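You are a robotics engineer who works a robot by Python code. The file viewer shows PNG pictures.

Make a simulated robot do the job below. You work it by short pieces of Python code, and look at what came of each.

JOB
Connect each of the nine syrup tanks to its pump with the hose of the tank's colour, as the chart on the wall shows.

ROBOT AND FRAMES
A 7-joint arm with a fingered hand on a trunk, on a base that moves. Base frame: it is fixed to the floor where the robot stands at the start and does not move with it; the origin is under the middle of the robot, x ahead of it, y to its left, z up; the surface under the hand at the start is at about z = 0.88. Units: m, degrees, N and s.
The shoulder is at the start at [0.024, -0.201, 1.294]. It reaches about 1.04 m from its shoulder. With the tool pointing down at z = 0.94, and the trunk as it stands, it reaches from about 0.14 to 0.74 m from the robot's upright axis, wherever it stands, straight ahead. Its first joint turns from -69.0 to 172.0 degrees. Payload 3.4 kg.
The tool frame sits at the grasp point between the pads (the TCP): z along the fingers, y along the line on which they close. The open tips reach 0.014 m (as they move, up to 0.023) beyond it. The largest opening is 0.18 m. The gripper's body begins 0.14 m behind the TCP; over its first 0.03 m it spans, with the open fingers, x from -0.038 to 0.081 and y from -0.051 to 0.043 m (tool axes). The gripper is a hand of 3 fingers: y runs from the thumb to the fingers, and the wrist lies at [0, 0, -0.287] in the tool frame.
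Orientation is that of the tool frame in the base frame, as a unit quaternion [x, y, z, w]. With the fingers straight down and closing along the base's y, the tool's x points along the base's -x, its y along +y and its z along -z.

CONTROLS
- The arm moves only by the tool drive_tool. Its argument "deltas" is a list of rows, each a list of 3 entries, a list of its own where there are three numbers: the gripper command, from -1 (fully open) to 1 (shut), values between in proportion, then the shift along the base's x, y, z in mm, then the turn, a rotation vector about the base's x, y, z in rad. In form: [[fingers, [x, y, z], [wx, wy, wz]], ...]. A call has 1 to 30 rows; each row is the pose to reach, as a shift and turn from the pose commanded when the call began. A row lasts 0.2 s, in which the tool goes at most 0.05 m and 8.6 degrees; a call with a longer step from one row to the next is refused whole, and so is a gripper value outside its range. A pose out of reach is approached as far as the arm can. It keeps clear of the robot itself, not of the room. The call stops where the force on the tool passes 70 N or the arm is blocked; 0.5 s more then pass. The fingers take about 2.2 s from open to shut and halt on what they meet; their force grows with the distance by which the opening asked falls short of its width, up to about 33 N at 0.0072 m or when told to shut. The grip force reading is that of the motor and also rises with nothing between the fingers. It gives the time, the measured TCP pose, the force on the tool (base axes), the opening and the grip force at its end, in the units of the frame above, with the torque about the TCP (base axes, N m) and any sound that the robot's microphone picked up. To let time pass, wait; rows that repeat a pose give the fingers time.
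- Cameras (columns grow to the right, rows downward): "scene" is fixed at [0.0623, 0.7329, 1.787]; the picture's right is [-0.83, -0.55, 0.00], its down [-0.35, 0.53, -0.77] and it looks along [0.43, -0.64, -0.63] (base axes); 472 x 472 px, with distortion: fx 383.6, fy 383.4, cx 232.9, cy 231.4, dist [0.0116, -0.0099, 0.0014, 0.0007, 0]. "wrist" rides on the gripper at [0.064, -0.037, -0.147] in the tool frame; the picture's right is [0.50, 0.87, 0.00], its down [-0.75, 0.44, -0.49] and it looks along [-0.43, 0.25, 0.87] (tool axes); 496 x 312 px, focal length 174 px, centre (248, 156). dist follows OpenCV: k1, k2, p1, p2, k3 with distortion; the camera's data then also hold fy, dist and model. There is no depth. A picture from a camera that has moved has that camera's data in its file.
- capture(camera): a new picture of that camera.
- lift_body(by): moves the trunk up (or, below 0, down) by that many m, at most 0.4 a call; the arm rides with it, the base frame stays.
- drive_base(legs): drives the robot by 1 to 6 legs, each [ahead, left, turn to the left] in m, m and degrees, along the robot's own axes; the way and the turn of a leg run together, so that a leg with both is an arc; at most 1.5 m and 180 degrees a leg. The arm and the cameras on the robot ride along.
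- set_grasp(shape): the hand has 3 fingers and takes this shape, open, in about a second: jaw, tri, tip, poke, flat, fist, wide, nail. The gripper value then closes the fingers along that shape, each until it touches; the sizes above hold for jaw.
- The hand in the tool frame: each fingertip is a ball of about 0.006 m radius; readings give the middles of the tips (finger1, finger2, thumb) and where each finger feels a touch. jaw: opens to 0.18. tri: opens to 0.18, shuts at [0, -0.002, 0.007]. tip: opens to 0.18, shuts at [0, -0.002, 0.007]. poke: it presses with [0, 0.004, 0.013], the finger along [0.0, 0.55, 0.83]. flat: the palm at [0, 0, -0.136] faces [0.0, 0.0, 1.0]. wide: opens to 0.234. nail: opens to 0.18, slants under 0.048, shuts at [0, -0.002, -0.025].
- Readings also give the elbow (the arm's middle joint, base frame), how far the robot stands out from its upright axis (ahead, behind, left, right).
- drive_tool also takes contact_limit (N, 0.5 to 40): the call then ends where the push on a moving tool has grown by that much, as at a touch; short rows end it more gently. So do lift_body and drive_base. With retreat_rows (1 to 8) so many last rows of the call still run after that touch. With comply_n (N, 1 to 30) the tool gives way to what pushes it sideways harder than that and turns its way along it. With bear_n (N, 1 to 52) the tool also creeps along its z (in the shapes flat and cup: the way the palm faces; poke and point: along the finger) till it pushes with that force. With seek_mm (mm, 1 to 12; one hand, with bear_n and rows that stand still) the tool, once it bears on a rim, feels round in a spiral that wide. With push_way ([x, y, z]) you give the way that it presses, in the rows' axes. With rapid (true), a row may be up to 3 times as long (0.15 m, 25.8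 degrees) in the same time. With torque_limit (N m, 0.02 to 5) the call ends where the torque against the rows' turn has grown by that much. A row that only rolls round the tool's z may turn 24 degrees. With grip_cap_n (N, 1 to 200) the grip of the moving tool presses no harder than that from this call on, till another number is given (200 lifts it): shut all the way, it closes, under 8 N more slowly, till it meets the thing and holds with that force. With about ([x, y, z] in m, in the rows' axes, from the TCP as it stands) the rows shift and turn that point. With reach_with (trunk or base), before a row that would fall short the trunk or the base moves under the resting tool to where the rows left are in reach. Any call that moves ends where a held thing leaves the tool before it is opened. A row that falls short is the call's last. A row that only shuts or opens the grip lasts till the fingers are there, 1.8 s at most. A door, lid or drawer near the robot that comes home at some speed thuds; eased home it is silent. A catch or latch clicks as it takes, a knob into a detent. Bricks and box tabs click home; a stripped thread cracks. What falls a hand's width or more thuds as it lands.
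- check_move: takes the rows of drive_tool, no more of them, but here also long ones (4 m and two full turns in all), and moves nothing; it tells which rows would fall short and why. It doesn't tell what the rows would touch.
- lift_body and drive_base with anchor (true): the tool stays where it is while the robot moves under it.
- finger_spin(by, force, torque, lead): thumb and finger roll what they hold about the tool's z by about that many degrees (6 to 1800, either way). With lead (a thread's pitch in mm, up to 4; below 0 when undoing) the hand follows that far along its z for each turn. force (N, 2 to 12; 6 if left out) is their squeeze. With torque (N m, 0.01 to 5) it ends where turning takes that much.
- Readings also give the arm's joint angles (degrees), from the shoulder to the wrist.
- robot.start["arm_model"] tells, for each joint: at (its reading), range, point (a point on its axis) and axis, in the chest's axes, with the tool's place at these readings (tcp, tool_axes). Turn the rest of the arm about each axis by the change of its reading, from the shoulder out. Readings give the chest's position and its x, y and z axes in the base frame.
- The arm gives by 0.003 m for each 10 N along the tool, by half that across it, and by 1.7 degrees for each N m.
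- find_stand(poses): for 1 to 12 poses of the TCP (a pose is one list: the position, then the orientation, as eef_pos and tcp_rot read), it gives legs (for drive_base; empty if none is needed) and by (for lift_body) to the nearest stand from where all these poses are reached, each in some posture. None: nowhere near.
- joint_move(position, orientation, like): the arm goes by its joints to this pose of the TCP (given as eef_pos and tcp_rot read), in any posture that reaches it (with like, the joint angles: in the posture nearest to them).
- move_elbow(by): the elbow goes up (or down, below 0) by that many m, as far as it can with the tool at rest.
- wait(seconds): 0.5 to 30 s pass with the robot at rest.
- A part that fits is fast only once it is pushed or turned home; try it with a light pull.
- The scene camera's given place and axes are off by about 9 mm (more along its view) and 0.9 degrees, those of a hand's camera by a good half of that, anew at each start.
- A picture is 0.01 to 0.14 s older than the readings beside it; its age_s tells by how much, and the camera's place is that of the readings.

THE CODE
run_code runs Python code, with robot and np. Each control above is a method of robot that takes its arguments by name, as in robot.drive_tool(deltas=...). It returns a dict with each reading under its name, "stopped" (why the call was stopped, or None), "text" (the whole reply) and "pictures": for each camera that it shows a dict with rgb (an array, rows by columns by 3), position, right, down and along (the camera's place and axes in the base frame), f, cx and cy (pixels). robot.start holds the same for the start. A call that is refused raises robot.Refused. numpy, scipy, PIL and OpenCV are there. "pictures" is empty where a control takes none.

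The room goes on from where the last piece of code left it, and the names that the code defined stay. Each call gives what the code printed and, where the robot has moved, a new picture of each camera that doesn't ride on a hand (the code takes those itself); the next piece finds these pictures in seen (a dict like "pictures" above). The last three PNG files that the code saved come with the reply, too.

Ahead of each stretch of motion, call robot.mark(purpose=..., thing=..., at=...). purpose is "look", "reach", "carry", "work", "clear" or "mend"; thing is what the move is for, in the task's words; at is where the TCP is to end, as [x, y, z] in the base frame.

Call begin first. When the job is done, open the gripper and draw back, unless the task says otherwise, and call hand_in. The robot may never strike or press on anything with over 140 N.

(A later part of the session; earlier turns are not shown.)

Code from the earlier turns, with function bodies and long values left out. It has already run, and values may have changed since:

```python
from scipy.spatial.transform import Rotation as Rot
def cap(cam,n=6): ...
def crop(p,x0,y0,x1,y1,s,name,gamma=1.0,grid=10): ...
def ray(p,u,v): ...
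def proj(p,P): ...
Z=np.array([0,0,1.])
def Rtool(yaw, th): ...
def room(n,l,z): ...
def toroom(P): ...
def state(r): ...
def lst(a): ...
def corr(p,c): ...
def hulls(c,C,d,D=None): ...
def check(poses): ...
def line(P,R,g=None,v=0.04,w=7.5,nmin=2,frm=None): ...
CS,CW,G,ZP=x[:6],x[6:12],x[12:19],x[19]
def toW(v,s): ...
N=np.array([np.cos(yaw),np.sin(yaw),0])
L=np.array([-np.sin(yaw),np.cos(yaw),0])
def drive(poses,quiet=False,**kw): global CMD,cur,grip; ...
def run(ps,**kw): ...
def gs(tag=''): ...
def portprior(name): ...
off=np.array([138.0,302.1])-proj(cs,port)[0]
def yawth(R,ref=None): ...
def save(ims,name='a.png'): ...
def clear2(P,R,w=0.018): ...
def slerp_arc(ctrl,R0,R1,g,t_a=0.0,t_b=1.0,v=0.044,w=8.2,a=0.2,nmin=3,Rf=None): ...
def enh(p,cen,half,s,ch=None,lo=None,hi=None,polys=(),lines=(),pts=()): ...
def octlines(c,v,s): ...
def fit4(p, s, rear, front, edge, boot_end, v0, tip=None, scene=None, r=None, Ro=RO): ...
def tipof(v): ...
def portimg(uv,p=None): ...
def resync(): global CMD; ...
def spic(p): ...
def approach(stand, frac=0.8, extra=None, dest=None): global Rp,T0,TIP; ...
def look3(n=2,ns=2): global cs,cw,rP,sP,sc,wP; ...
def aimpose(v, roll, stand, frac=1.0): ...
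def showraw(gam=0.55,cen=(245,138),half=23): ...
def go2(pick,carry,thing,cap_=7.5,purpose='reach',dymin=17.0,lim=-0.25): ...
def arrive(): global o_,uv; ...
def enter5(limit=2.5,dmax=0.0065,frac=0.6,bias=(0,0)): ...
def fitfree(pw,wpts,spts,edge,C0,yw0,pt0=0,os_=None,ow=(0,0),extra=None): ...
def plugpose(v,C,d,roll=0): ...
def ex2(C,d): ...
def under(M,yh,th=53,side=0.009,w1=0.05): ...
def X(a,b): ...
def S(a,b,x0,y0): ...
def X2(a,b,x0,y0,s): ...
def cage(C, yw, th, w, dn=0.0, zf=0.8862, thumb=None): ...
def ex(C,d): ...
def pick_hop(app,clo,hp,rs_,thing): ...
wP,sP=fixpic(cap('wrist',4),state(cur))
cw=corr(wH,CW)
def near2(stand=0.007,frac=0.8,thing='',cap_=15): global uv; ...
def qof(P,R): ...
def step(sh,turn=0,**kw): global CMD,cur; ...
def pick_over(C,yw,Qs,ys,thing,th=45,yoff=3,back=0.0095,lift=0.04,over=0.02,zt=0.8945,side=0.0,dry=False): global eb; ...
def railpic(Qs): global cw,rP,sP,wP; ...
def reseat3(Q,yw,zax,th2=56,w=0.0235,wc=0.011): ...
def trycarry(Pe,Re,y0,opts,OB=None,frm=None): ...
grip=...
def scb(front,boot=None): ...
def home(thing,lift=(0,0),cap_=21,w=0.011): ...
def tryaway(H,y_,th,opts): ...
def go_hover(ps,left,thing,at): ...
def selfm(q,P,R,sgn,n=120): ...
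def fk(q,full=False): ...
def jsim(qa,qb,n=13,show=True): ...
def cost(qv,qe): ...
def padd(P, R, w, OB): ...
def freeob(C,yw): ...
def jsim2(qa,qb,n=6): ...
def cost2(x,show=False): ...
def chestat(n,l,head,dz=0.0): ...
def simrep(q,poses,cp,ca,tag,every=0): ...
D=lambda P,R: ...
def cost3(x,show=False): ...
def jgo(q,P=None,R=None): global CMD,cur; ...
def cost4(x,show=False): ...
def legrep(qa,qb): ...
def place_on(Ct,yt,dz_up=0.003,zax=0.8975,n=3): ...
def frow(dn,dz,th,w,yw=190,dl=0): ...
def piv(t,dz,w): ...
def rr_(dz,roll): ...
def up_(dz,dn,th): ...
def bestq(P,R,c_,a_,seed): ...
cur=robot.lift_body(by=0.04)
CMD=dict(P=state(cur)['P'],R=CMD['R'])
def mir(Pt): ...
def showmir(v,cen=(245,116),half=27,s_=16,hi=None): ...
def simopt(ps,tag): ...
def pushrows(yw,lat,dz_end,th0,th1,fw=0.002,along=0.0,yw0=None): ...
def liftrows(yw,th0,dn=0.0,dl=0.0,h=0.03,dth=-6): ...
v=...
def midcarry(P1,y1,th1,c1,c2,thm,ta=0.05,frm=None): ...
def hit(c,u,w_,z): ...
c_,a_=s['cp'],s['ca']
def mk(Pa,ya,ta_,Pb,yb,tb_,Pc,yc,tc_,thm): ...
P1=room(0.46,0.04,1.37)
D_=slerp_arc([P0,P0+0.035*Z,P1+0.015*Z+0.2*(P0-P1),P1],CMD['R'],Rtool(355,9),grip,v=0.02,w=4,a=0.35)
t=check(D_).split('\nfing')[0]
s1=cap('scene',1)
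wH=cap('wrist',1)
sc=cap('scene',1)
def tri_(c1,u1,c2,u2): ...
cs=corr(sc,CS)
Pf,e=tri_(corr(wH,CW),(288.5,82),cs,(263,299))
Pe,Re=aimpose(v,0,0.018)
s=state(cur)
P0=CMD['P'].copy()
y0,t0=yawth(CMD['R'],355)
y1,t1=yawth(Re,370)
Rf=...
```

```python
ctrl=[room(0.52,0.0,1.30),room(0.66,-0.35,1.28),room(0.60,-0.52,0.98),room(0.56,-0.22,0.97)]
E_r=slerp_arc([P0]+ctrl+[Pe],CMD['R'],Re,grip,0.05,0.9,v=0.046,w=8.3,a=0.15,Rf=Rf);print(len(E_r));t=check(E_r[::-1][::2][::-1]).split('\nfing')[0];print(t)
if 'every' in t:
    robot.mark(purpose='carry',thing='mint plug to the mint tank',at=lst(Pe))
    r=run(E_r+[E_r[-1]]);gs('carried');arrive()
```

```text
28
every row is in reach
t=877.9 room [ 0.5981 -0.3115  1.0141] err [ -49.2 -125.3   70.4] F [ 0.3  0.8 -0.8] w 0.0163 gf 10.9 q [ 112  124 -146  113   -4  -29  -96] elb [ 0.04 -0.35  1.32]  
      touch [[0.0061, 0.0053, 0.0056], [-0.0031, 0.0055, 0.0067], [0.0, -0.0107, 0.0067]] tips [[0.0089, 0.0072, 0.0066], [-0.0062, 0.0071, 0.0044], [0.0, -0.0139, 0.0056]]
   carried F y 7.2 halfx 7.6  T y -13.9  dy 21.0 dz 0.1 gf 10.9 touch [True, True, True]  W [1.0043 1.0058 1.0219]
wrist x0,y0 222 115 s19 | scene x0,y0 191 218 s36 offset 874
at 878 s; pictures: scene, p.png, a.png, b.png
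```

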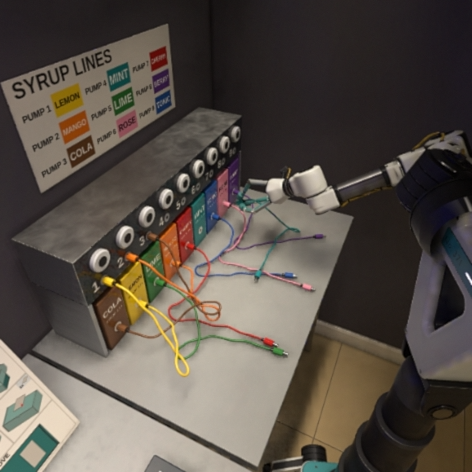

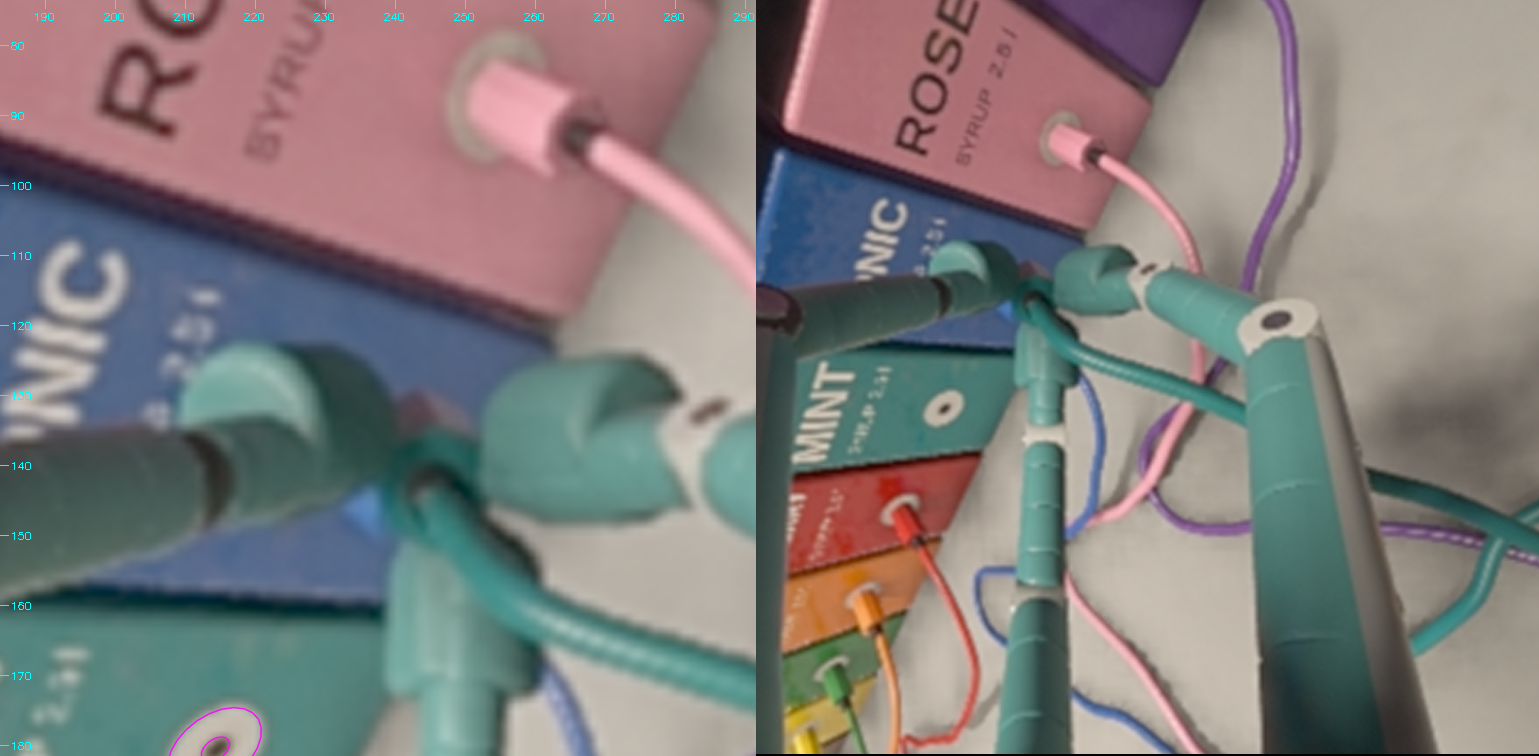

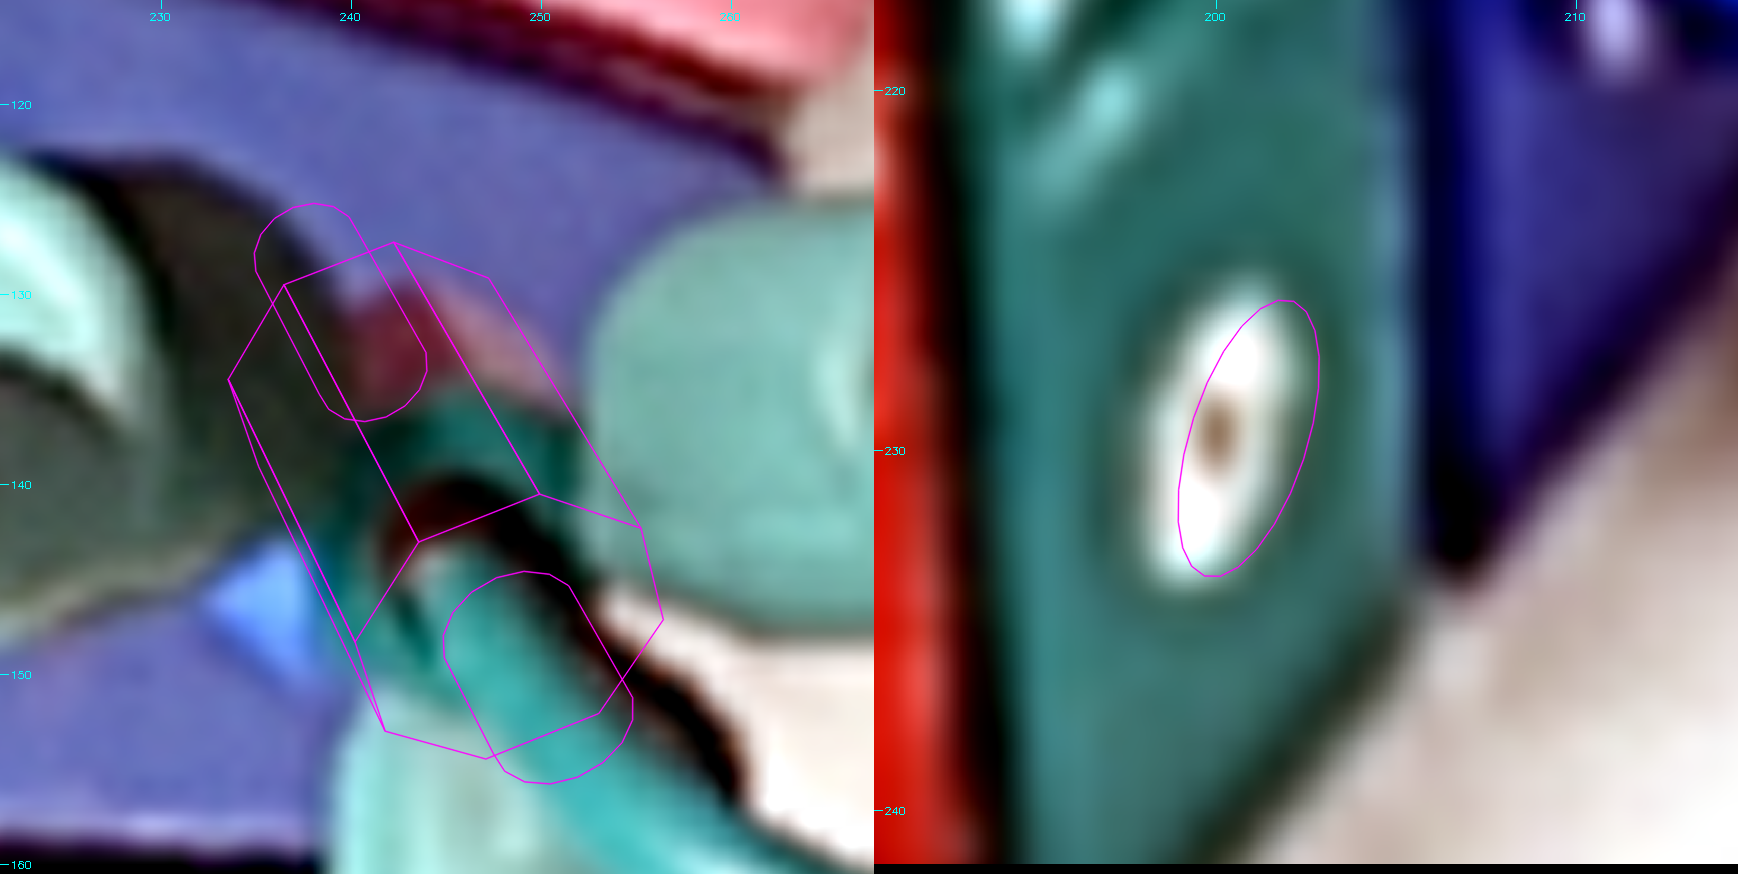

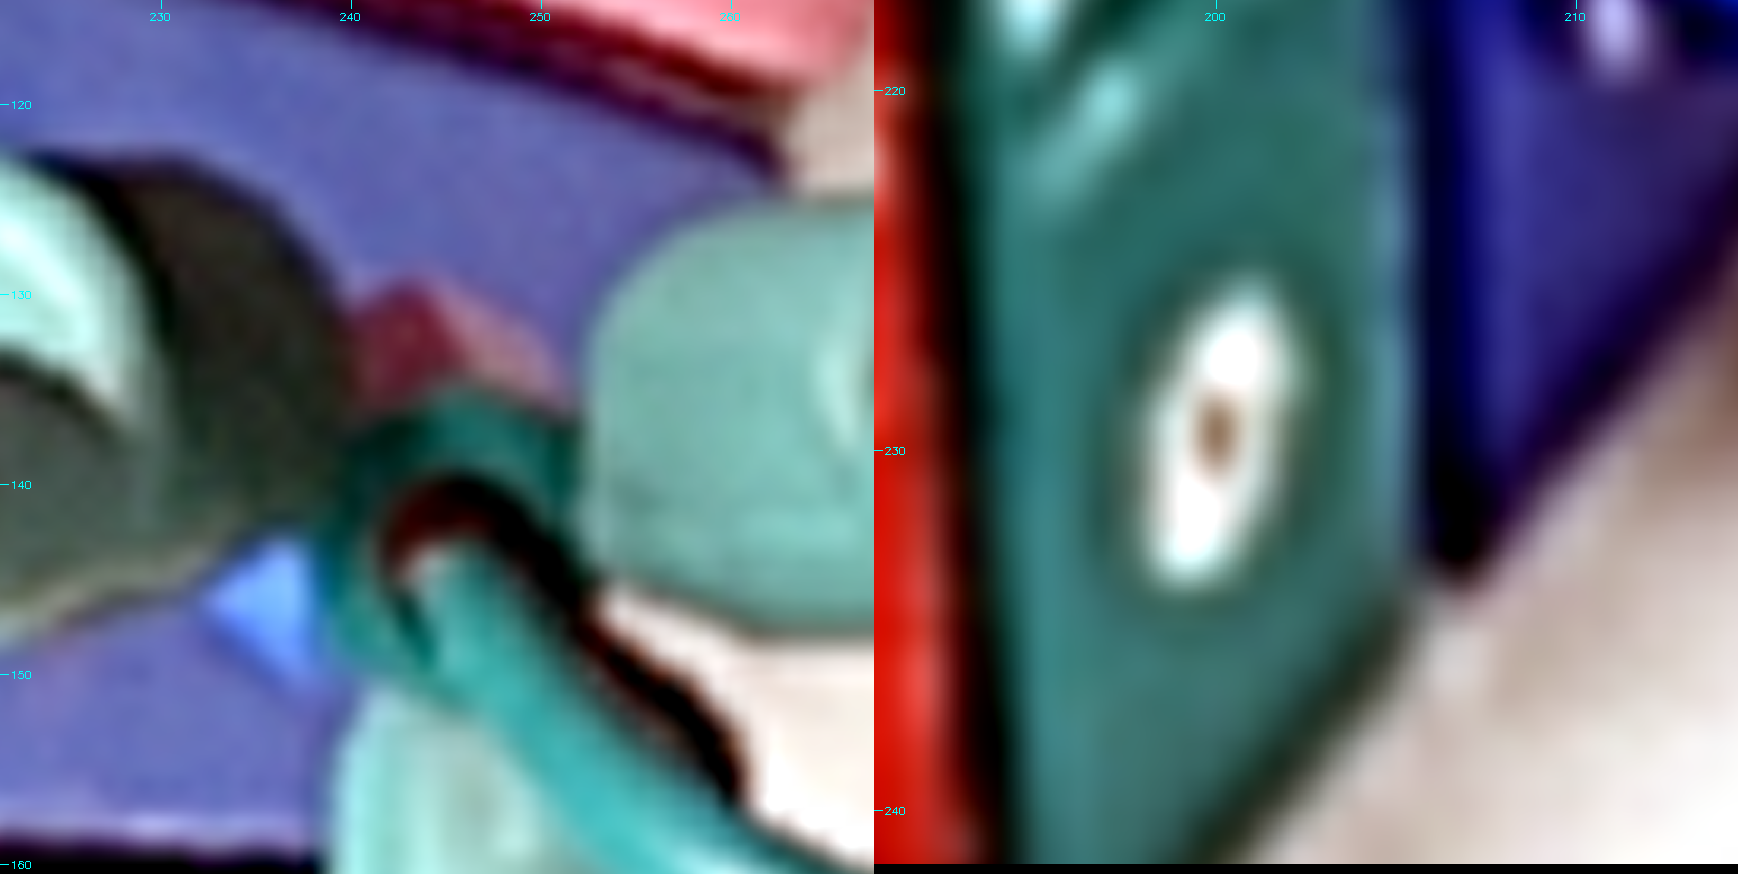

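```python
print(r['text']);save([crop(sc,180,150,360,330,5.5,None,0.8,grid=20),enh(wP,(245,140),20,22)])
```

```text
time: 877.9
eef_pos: [0.6385, -0.2169, 1.0141]
tcp_rot: [-0.624, 0.639, -0.32, 0.317]
ft_force: [0.2, 0.8, -0.8]
moment: [-0.01, 0.0, 0.0]
gripper_width: 0.0163
grip_force: 10.9
shape: tri
fingertips: [[0.0089, 0.0072, 0.0066], [-0.0062, 0.0071, 0.0044], [0.0, -0.0139, 0.0056]]
touch: [[0.0061, 0.0053, 0.0056], [-0.0031, 0.0055, 0.0067], [0.0, -0.0107, 0.0067]]
joint angles: [111.9, 124.1, -146.1, 112.6, -4.3, -29.1, -96.1]
elbow: [0.0928, -0.3373, 1.3156]
out of reach, approached as far as the arm can: row 20 (row 20: joint 3 at its end (1 is at the shoulder); short by 0.021 m and 3.0 degrees)
joints allow a turn about the tool's z of: [270.0, -150.0]
trunk travel left (down, up): [-0.522, 0.02]
robot x, y, heading: [-0.0412, 0.1972, 30.2]
stands out: [0.399, 0.292, 0.26, 0.725]
chest position: [-0.0353, 0.1932, 1.4154]
chest axes: [[0.8651, 0.5016, -0.0003], [-0.5015, 0.8651, 0.0064], [0.0035, -0.0053, 1.0]]
at 878 s; pictures: a.png
```

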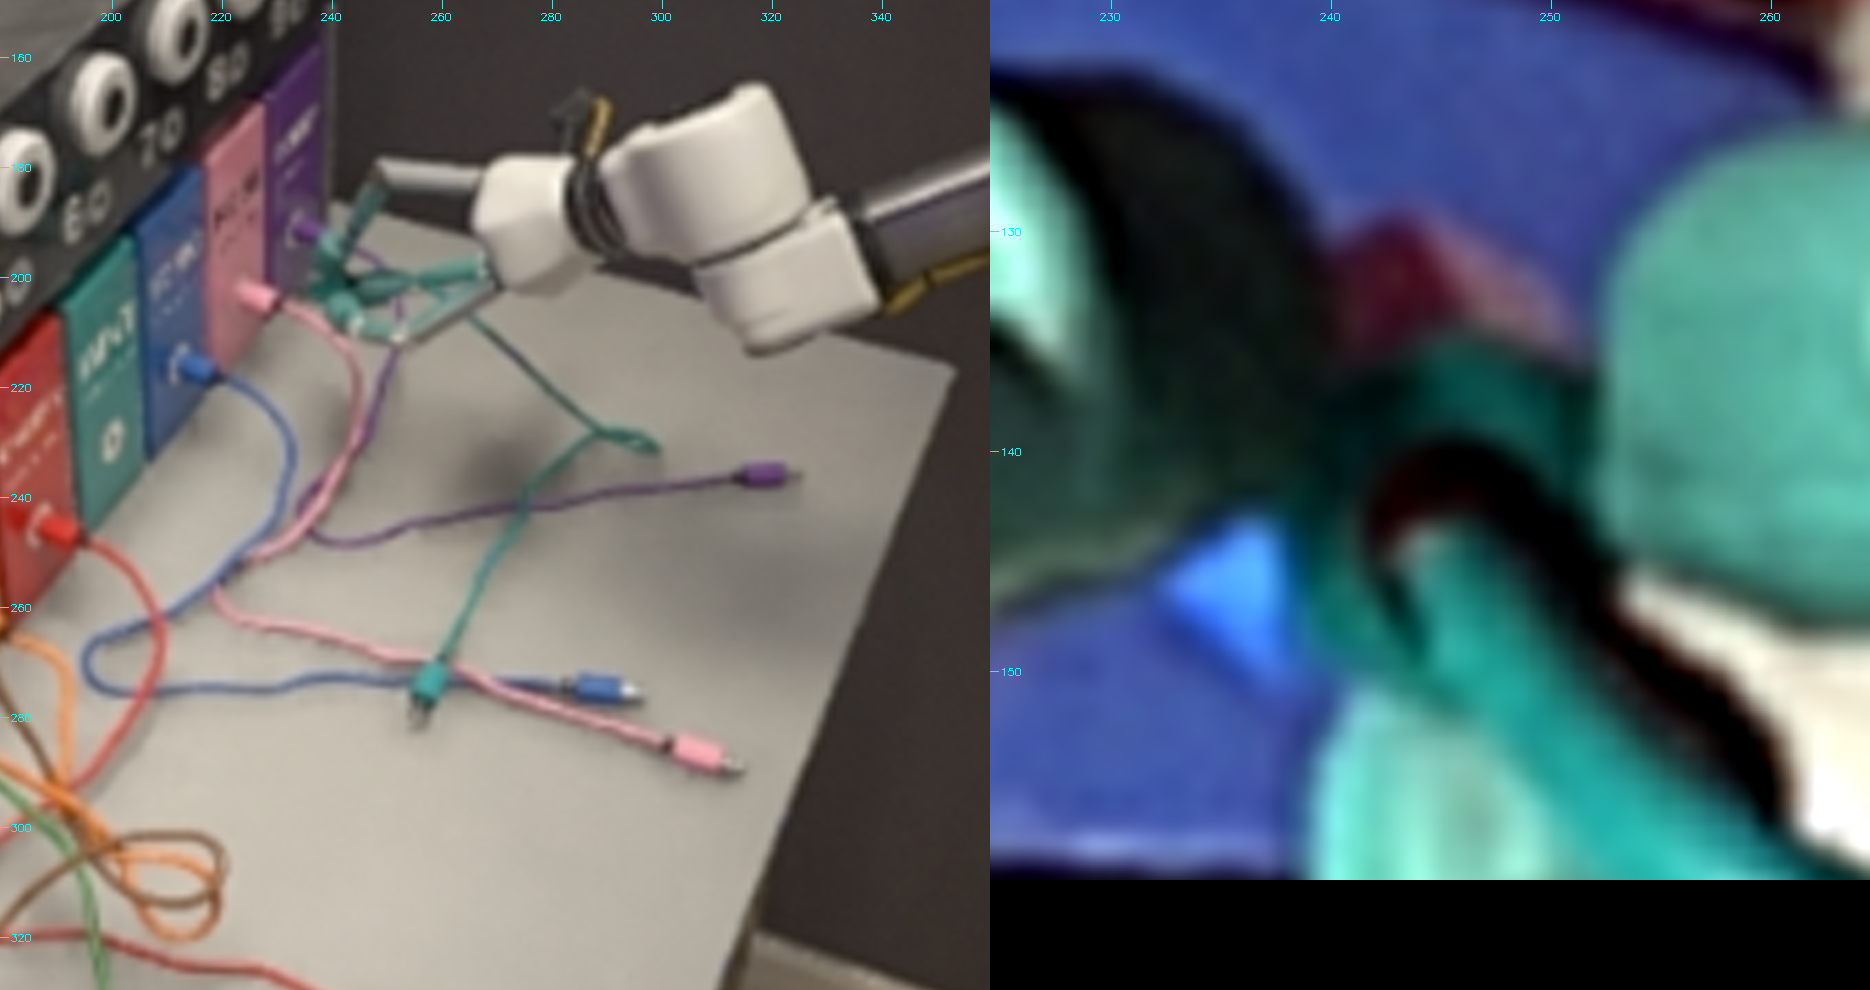

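```python
CMD=dict(P=state(cur)['P'],R=state(cur)['R']);resync();print(toroom(CMD['P']).round(4),yawth(CMD['R'],370))
_drive=drive
def drive(poses,quiet=False,**kw):
    global CMD
    r=_drive(poses,quiet=quiet,**kw)
    if 'out of reach' in r['text']:
        print('   SHORT:',[l for l in r['text'].split('\n') if 'out of reach' in l][0]);CMD=dict(P=state(r)['P'],R=state(r)['R']);resync()
        if not r['stopped']: r['stopped']='short'
    return r
Y=lambda a,b:(225+(a-990)/22-0.5,120+b/22-0.5)
v=fit4(wP,sP,{0:Y(1320,650),1:Y(1283,520),2:Y(1345,390),3:Y(1465,332),4:Y(1598,382)},{3:Y(1410,205),4:Y(1525,262)},[Y(1370,230),Y(1560,315),Y(1375,685)],Y(1470,590),np.array([0,-0.002,0.016,88,-10,0.]))
q=dict(wP);q['rgb']=255*(wP['rgb']/255)**0.6;C_,d_=toW(v,sP)
save([enh(q,(245,140),20,22,lines=octlines(cw,v,sP),polys=hulls(cw,C_,d_)[1:]),enh(sc,proj(cs,C_)[0],12,36,polys=[h+off for h in hulls(cs,C_,d_)])])
```

```text
[ 0.5985 -0.312   1.0127] (np.float64(358.8056327311572), np.float64(53.52587888553625))
v [ -0.002   -0.0022   0.0161  86.9696 -10.9893 -95.5434] sd [0.9 0.5 2.5 0.9 0.9 1.6] 
res [ 0.3  0.2 -1.1  0.3 -1.3  0.1  0.5  0.4  0.5  1.  -0.1  0.5  0.3 -0.1 -0.5  0.1  1.3  1.  -0.6  0.  -0.2 -0.4  2.1]
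along [-11.6 -10.9  -9.8] above [-8.9 -8.7 12.2] side [ 7.6 -7.6 -1.1] tip px [242.1 133.6] dir [ 0.841  0.049 -0.539] tip rel [ -70.6 -126.4   52.2]
at 878 s; pictures: scene, a.png
```

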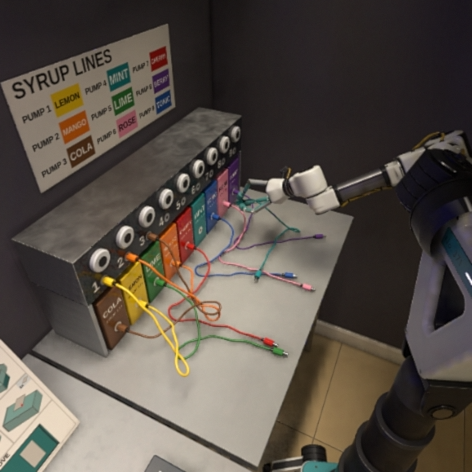

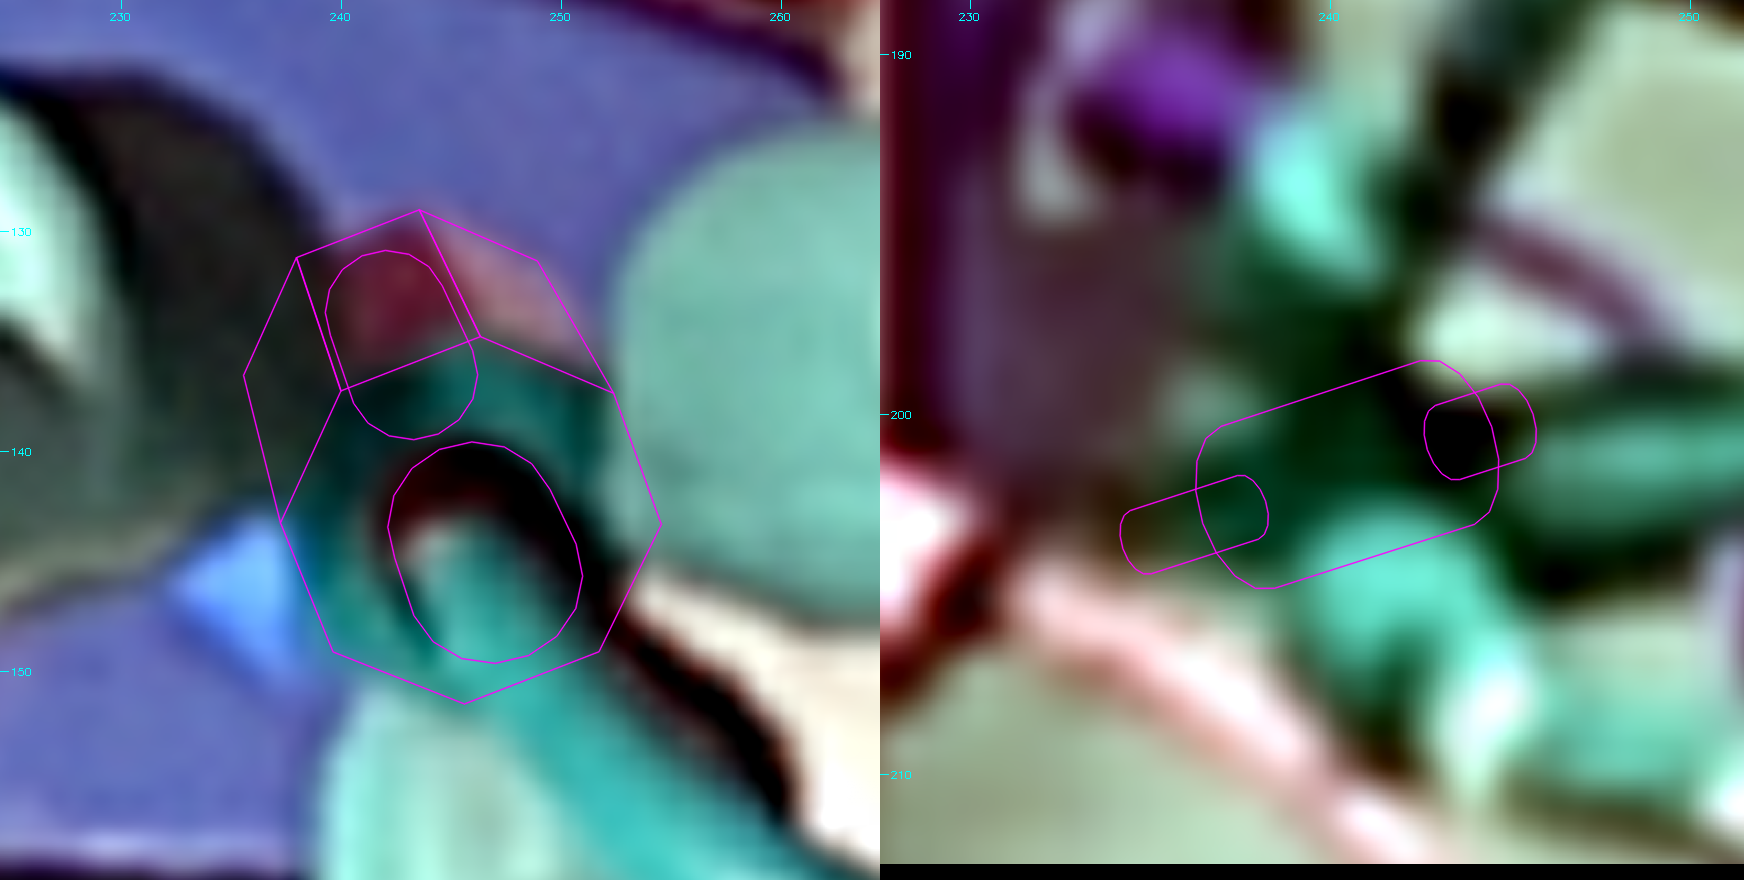

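```python
Pe,Re=aimpose(v,0,0.018)
Tp=Pe+Re@tipof(v);Re=Rot.from_rotvec(L*np.radians(4)).as_matrix()@Re;Pe=Tp-Re@tipof(v)
print(np.round(yawth(Re,370)),clear2(Pe+0.0315*N,Re).round(4))
P0=CMD['P'].copy();F_=slerp_arc([P0,P0+room(-0.01,0.05,-0.01),Pe+room(-0.05,-0.02,0.015),Pe],CMD['R'],Re,grip,0.0,0.9,v=0.03,w=6,a=0.25)
s=state(cur);simrep(s['q'],F_,s['cp'],s['ca'],'F%d'%len(F_),2);print(check(F_).split('\nfing')[0])
```

```text
[358.  83.] [0.0129 0.1547 0.0304 0.4111]
F8 end [  32.   72. -105.   88.  -47.  -78.  -23.] elb [ 0.28 -0.28  1.29] minmarg 0 maxerr 0.098 minelbz 1.29 maxstep 33
[[ 111.  123. -147.  110.  -11.  -27.  -88.]
 [  97.  108. -147.  107.  -47.  -44.  -39.]
 [  48.   83. -123.  100.  -46.  -73.  -22.]
 [  35.   73. -109.   89.  -47.  -80.  -22.]]
every row is in reach
at 878 s; pictures: scene
```

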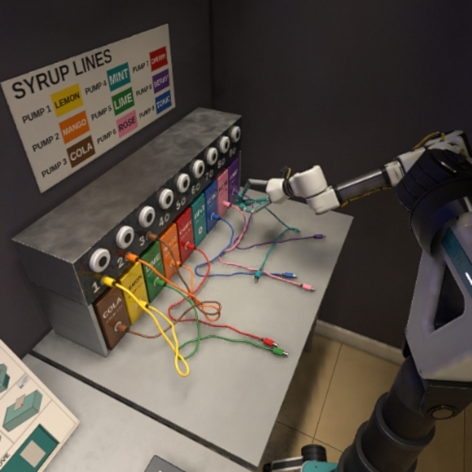

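```python
robot.mark(purpose='carry',thing='mint plug to the mint tank',at=lst(Pe))
r=run(F_+[F_[-1]]);gs('carried');arrive()
```

```text
t=881.0 room [ 0.6441 -0.1824  0.9429] err [-0.4  0.9  0.9] F [ 0.7 -0.  -0.6] w 0.0164 gf 11.2 q [  50   70 -129   90  -42  -84  -19] elb [ 0.31 -0.27  1.3 ]  
      touch [[0.0067, 0.0055, 0.0058], [-0.0027, 0.0053, 0.005], [-0.0005, -0.0102, 0.0067]] tips [[0.0081, 0.0075, 0.0079], [-0.0062, 0.0071, 0.0044], [0.0, -0.0139, 0.0056]]
   carried F y 7.3 halfx 7.2  T y -13.9  dy 21.2 dz -0.6 gf 11.2 touch [True, True, True]  W [0.9346 0.9353 0.956 ]
wrist x0,y0 222 115 s19 | scene x0,y0 191 218 s36 offset 874
at 881 s; pictures: scene, p.png, a.png, b.png
```

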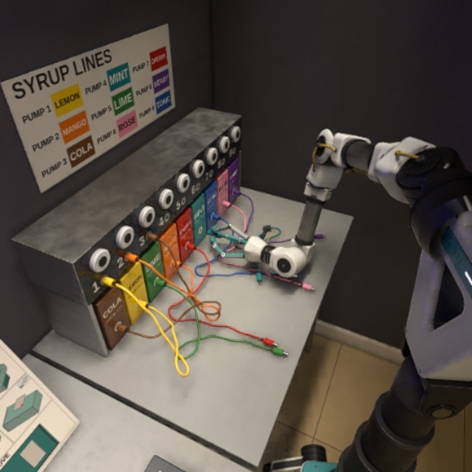

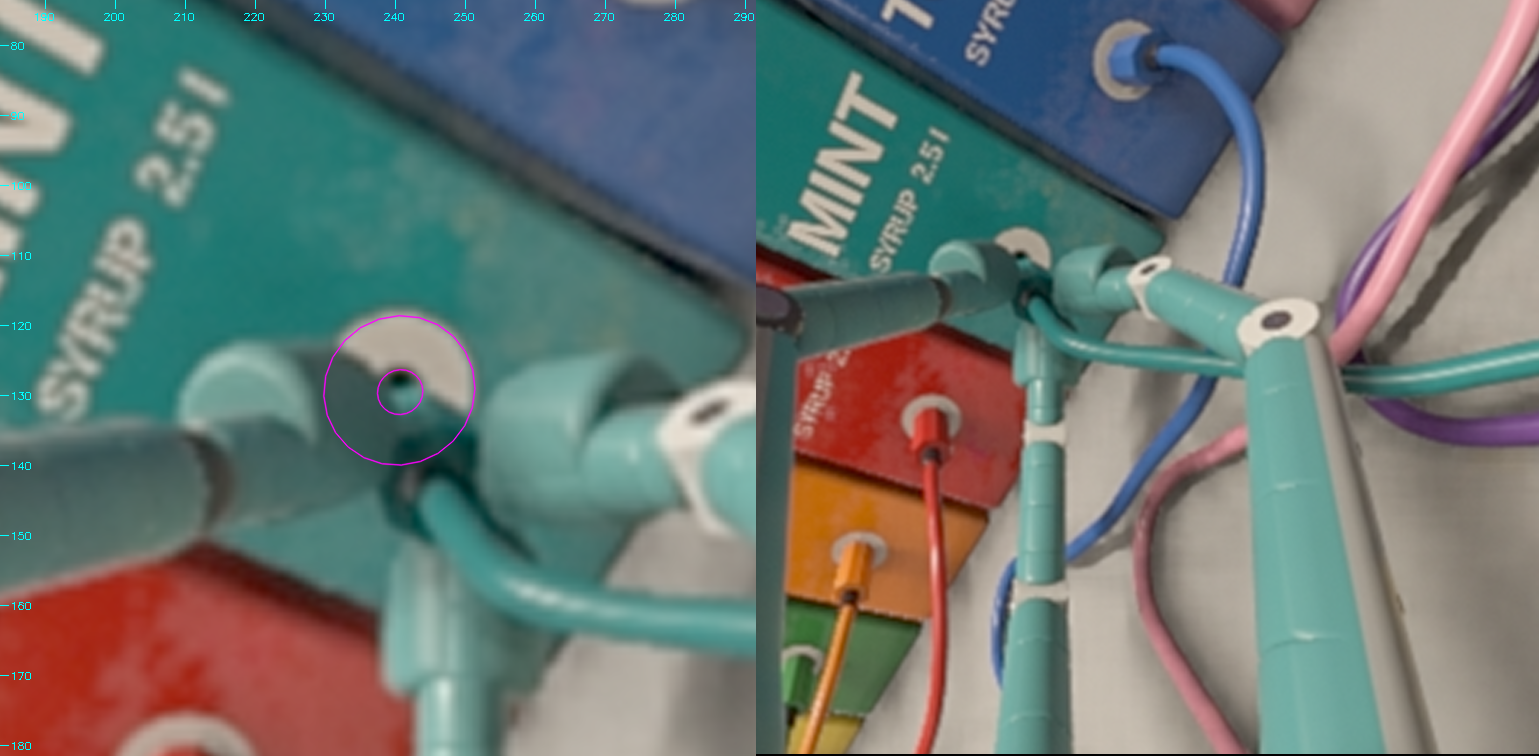

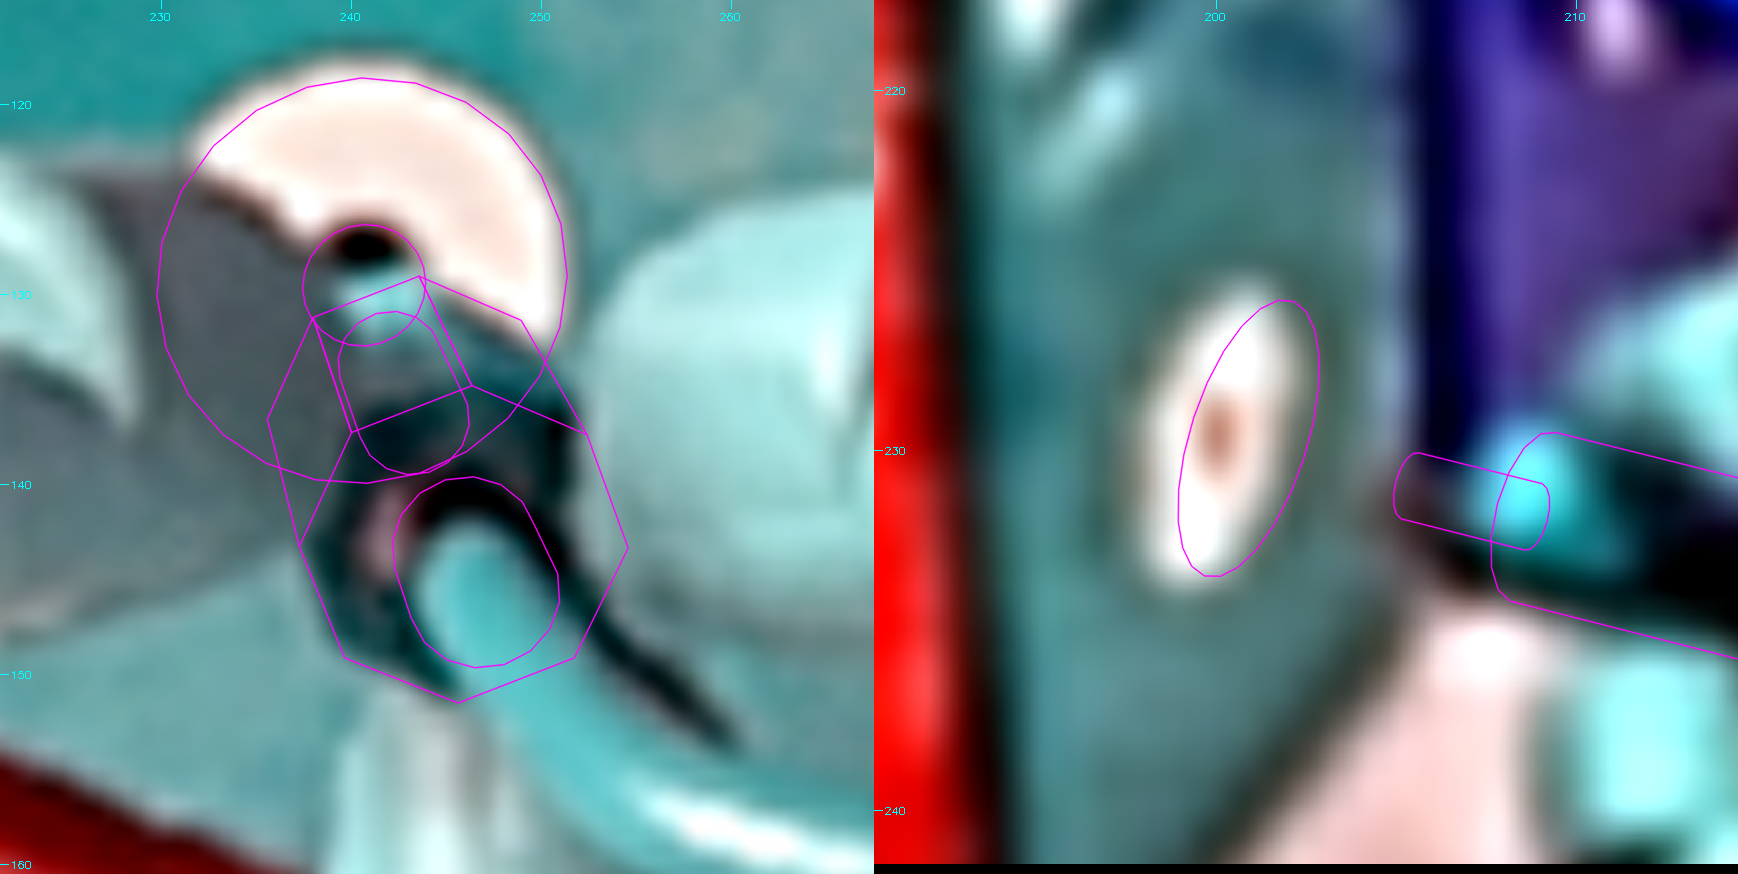

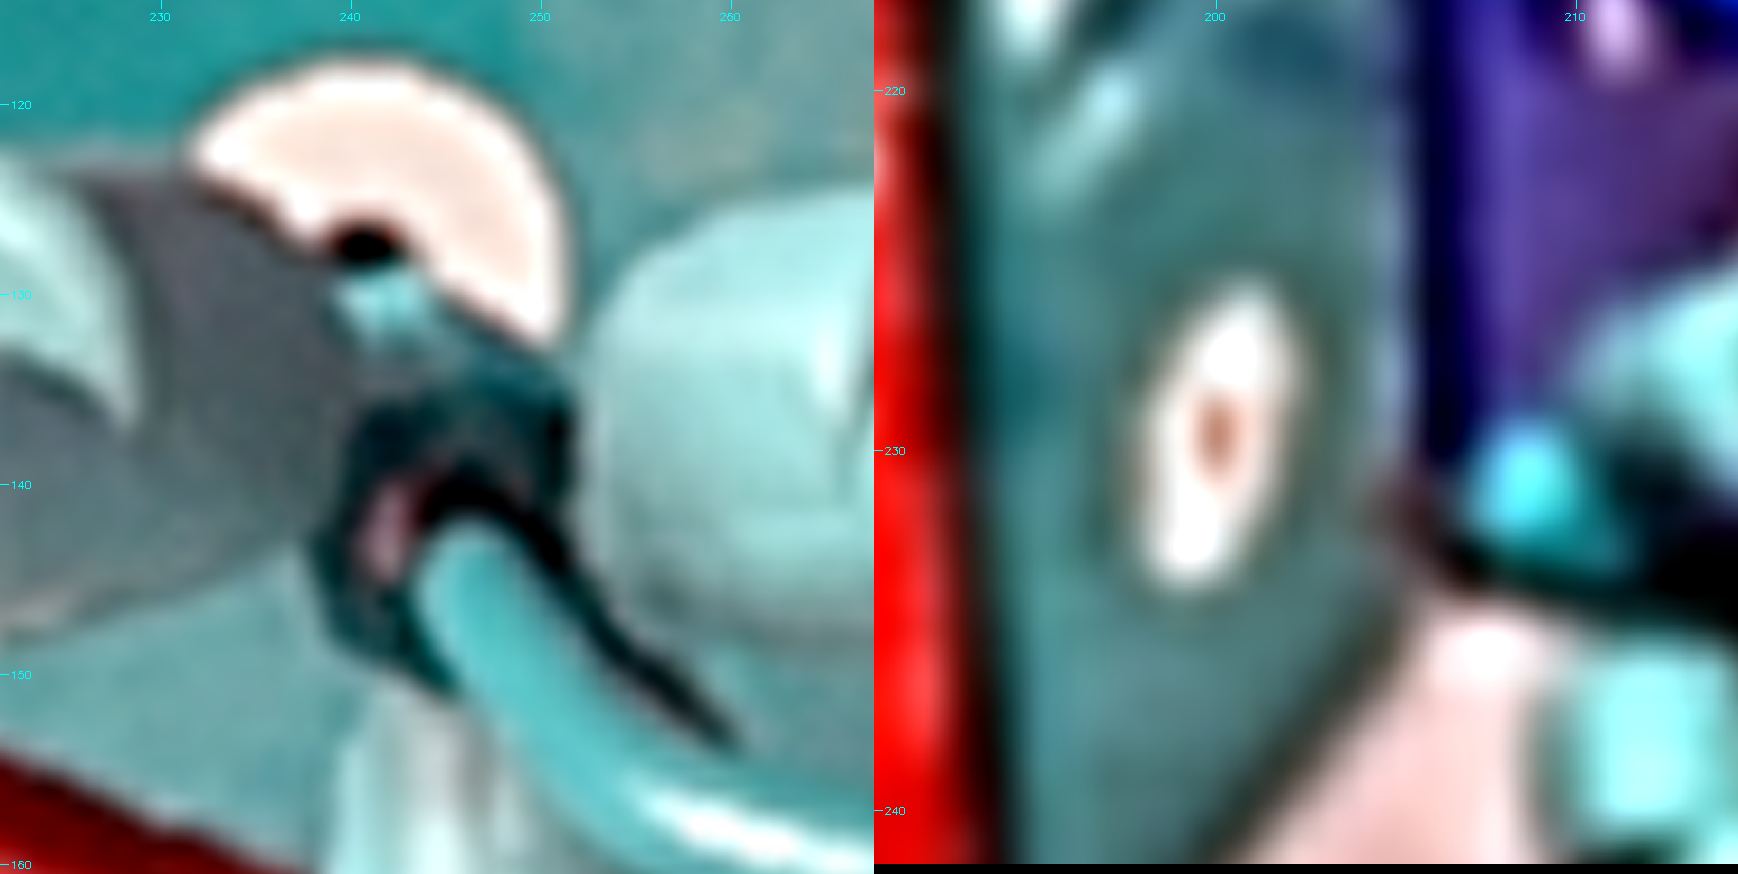

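```python
uv=np.array([240.6,128.4]);port=portimg(uv);print(toroom(port).round(4));RS=np.array(S(1218,433,191,218));o_=RS-proj(cs,port)[0]
v=fit4(wP,sP,{0:X(335,640),1:X(300,545),2:X(350,430),3:X(470,378),4:X(580,420)},{3:X(412,265),4:X(520,318)},[X(480,305),X(390,672)],X(470,595),v)
def near3(stand,frac,thing,cap_):
    P,R=approach(stand,frac);robot.mark(purpose='work',thing=thing,at=lst(P+(stand+0.013)*N))
    r=drive(line(P,R,v=0.01,w=4.5)+[(P,R,grip)],grip_cap_n=cap_);gs('near');look3(2,4);showraw()
near3(0.006,0.4,'mint plug into the mint tank',13)
```

```text
[ 0.7047 -0.1857  0.9412]
v [ -0.0026  -0.0023   0.0181  86.6955 -10.8159 -95.0029] sd [1.  0.5 2.5 1.  0.8 1.6] 
res [ 0.4  0.9 -0.5 -0.7 -0.2 -0.4 -0.3  0.3  0.1  1.   0.3  0.7 -0.6 -0.4 -0.6  0.3  0.6 -0.5 -0.  -0.1 -0.4  2.1]
along [-12.3 -13.  -11.8] above [-9.2 -8.6 12.3] side [ 7.3 -7.4 -0.8] tip px [241.7 133.2] dir [ 0.998 -0.004 -0.066] tip rel [-16.1   2.    0.2]
t=881.8 room [ 0.656  -0.1853  0.9408] err [1.3 0.2 0.2] F [-0.4 -0.9 -0.1] w 0.0163 gf 13.0 q [  47   70 -125   87  -42  -83  -18] elb [ 0.31 -0.26  1.3 ]  
      touch [[0.0064, 0.0055, 0.0059], [-0.0029, 0.005, 0.0044], [0.0009, -0.011, 0.0062]] tips [[0.0081, 0.0075, 0.0079], [-0.0062, 0.0071, 0.0044], [0.0, -0.0139, 0.0056]]
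   near F y 7.3 halfx 7.2  T y -13.9  dy 21.2 dz -0.6 gf 13.0 touch [True, True, True]  W [0.9326 0.9333 0.9541]
wrist x0,y0 222 115 s19 | scene x0,y0 191 218 s36 offset 874
at 882 s; pictures: scene, p.png, a.png, b.png
```

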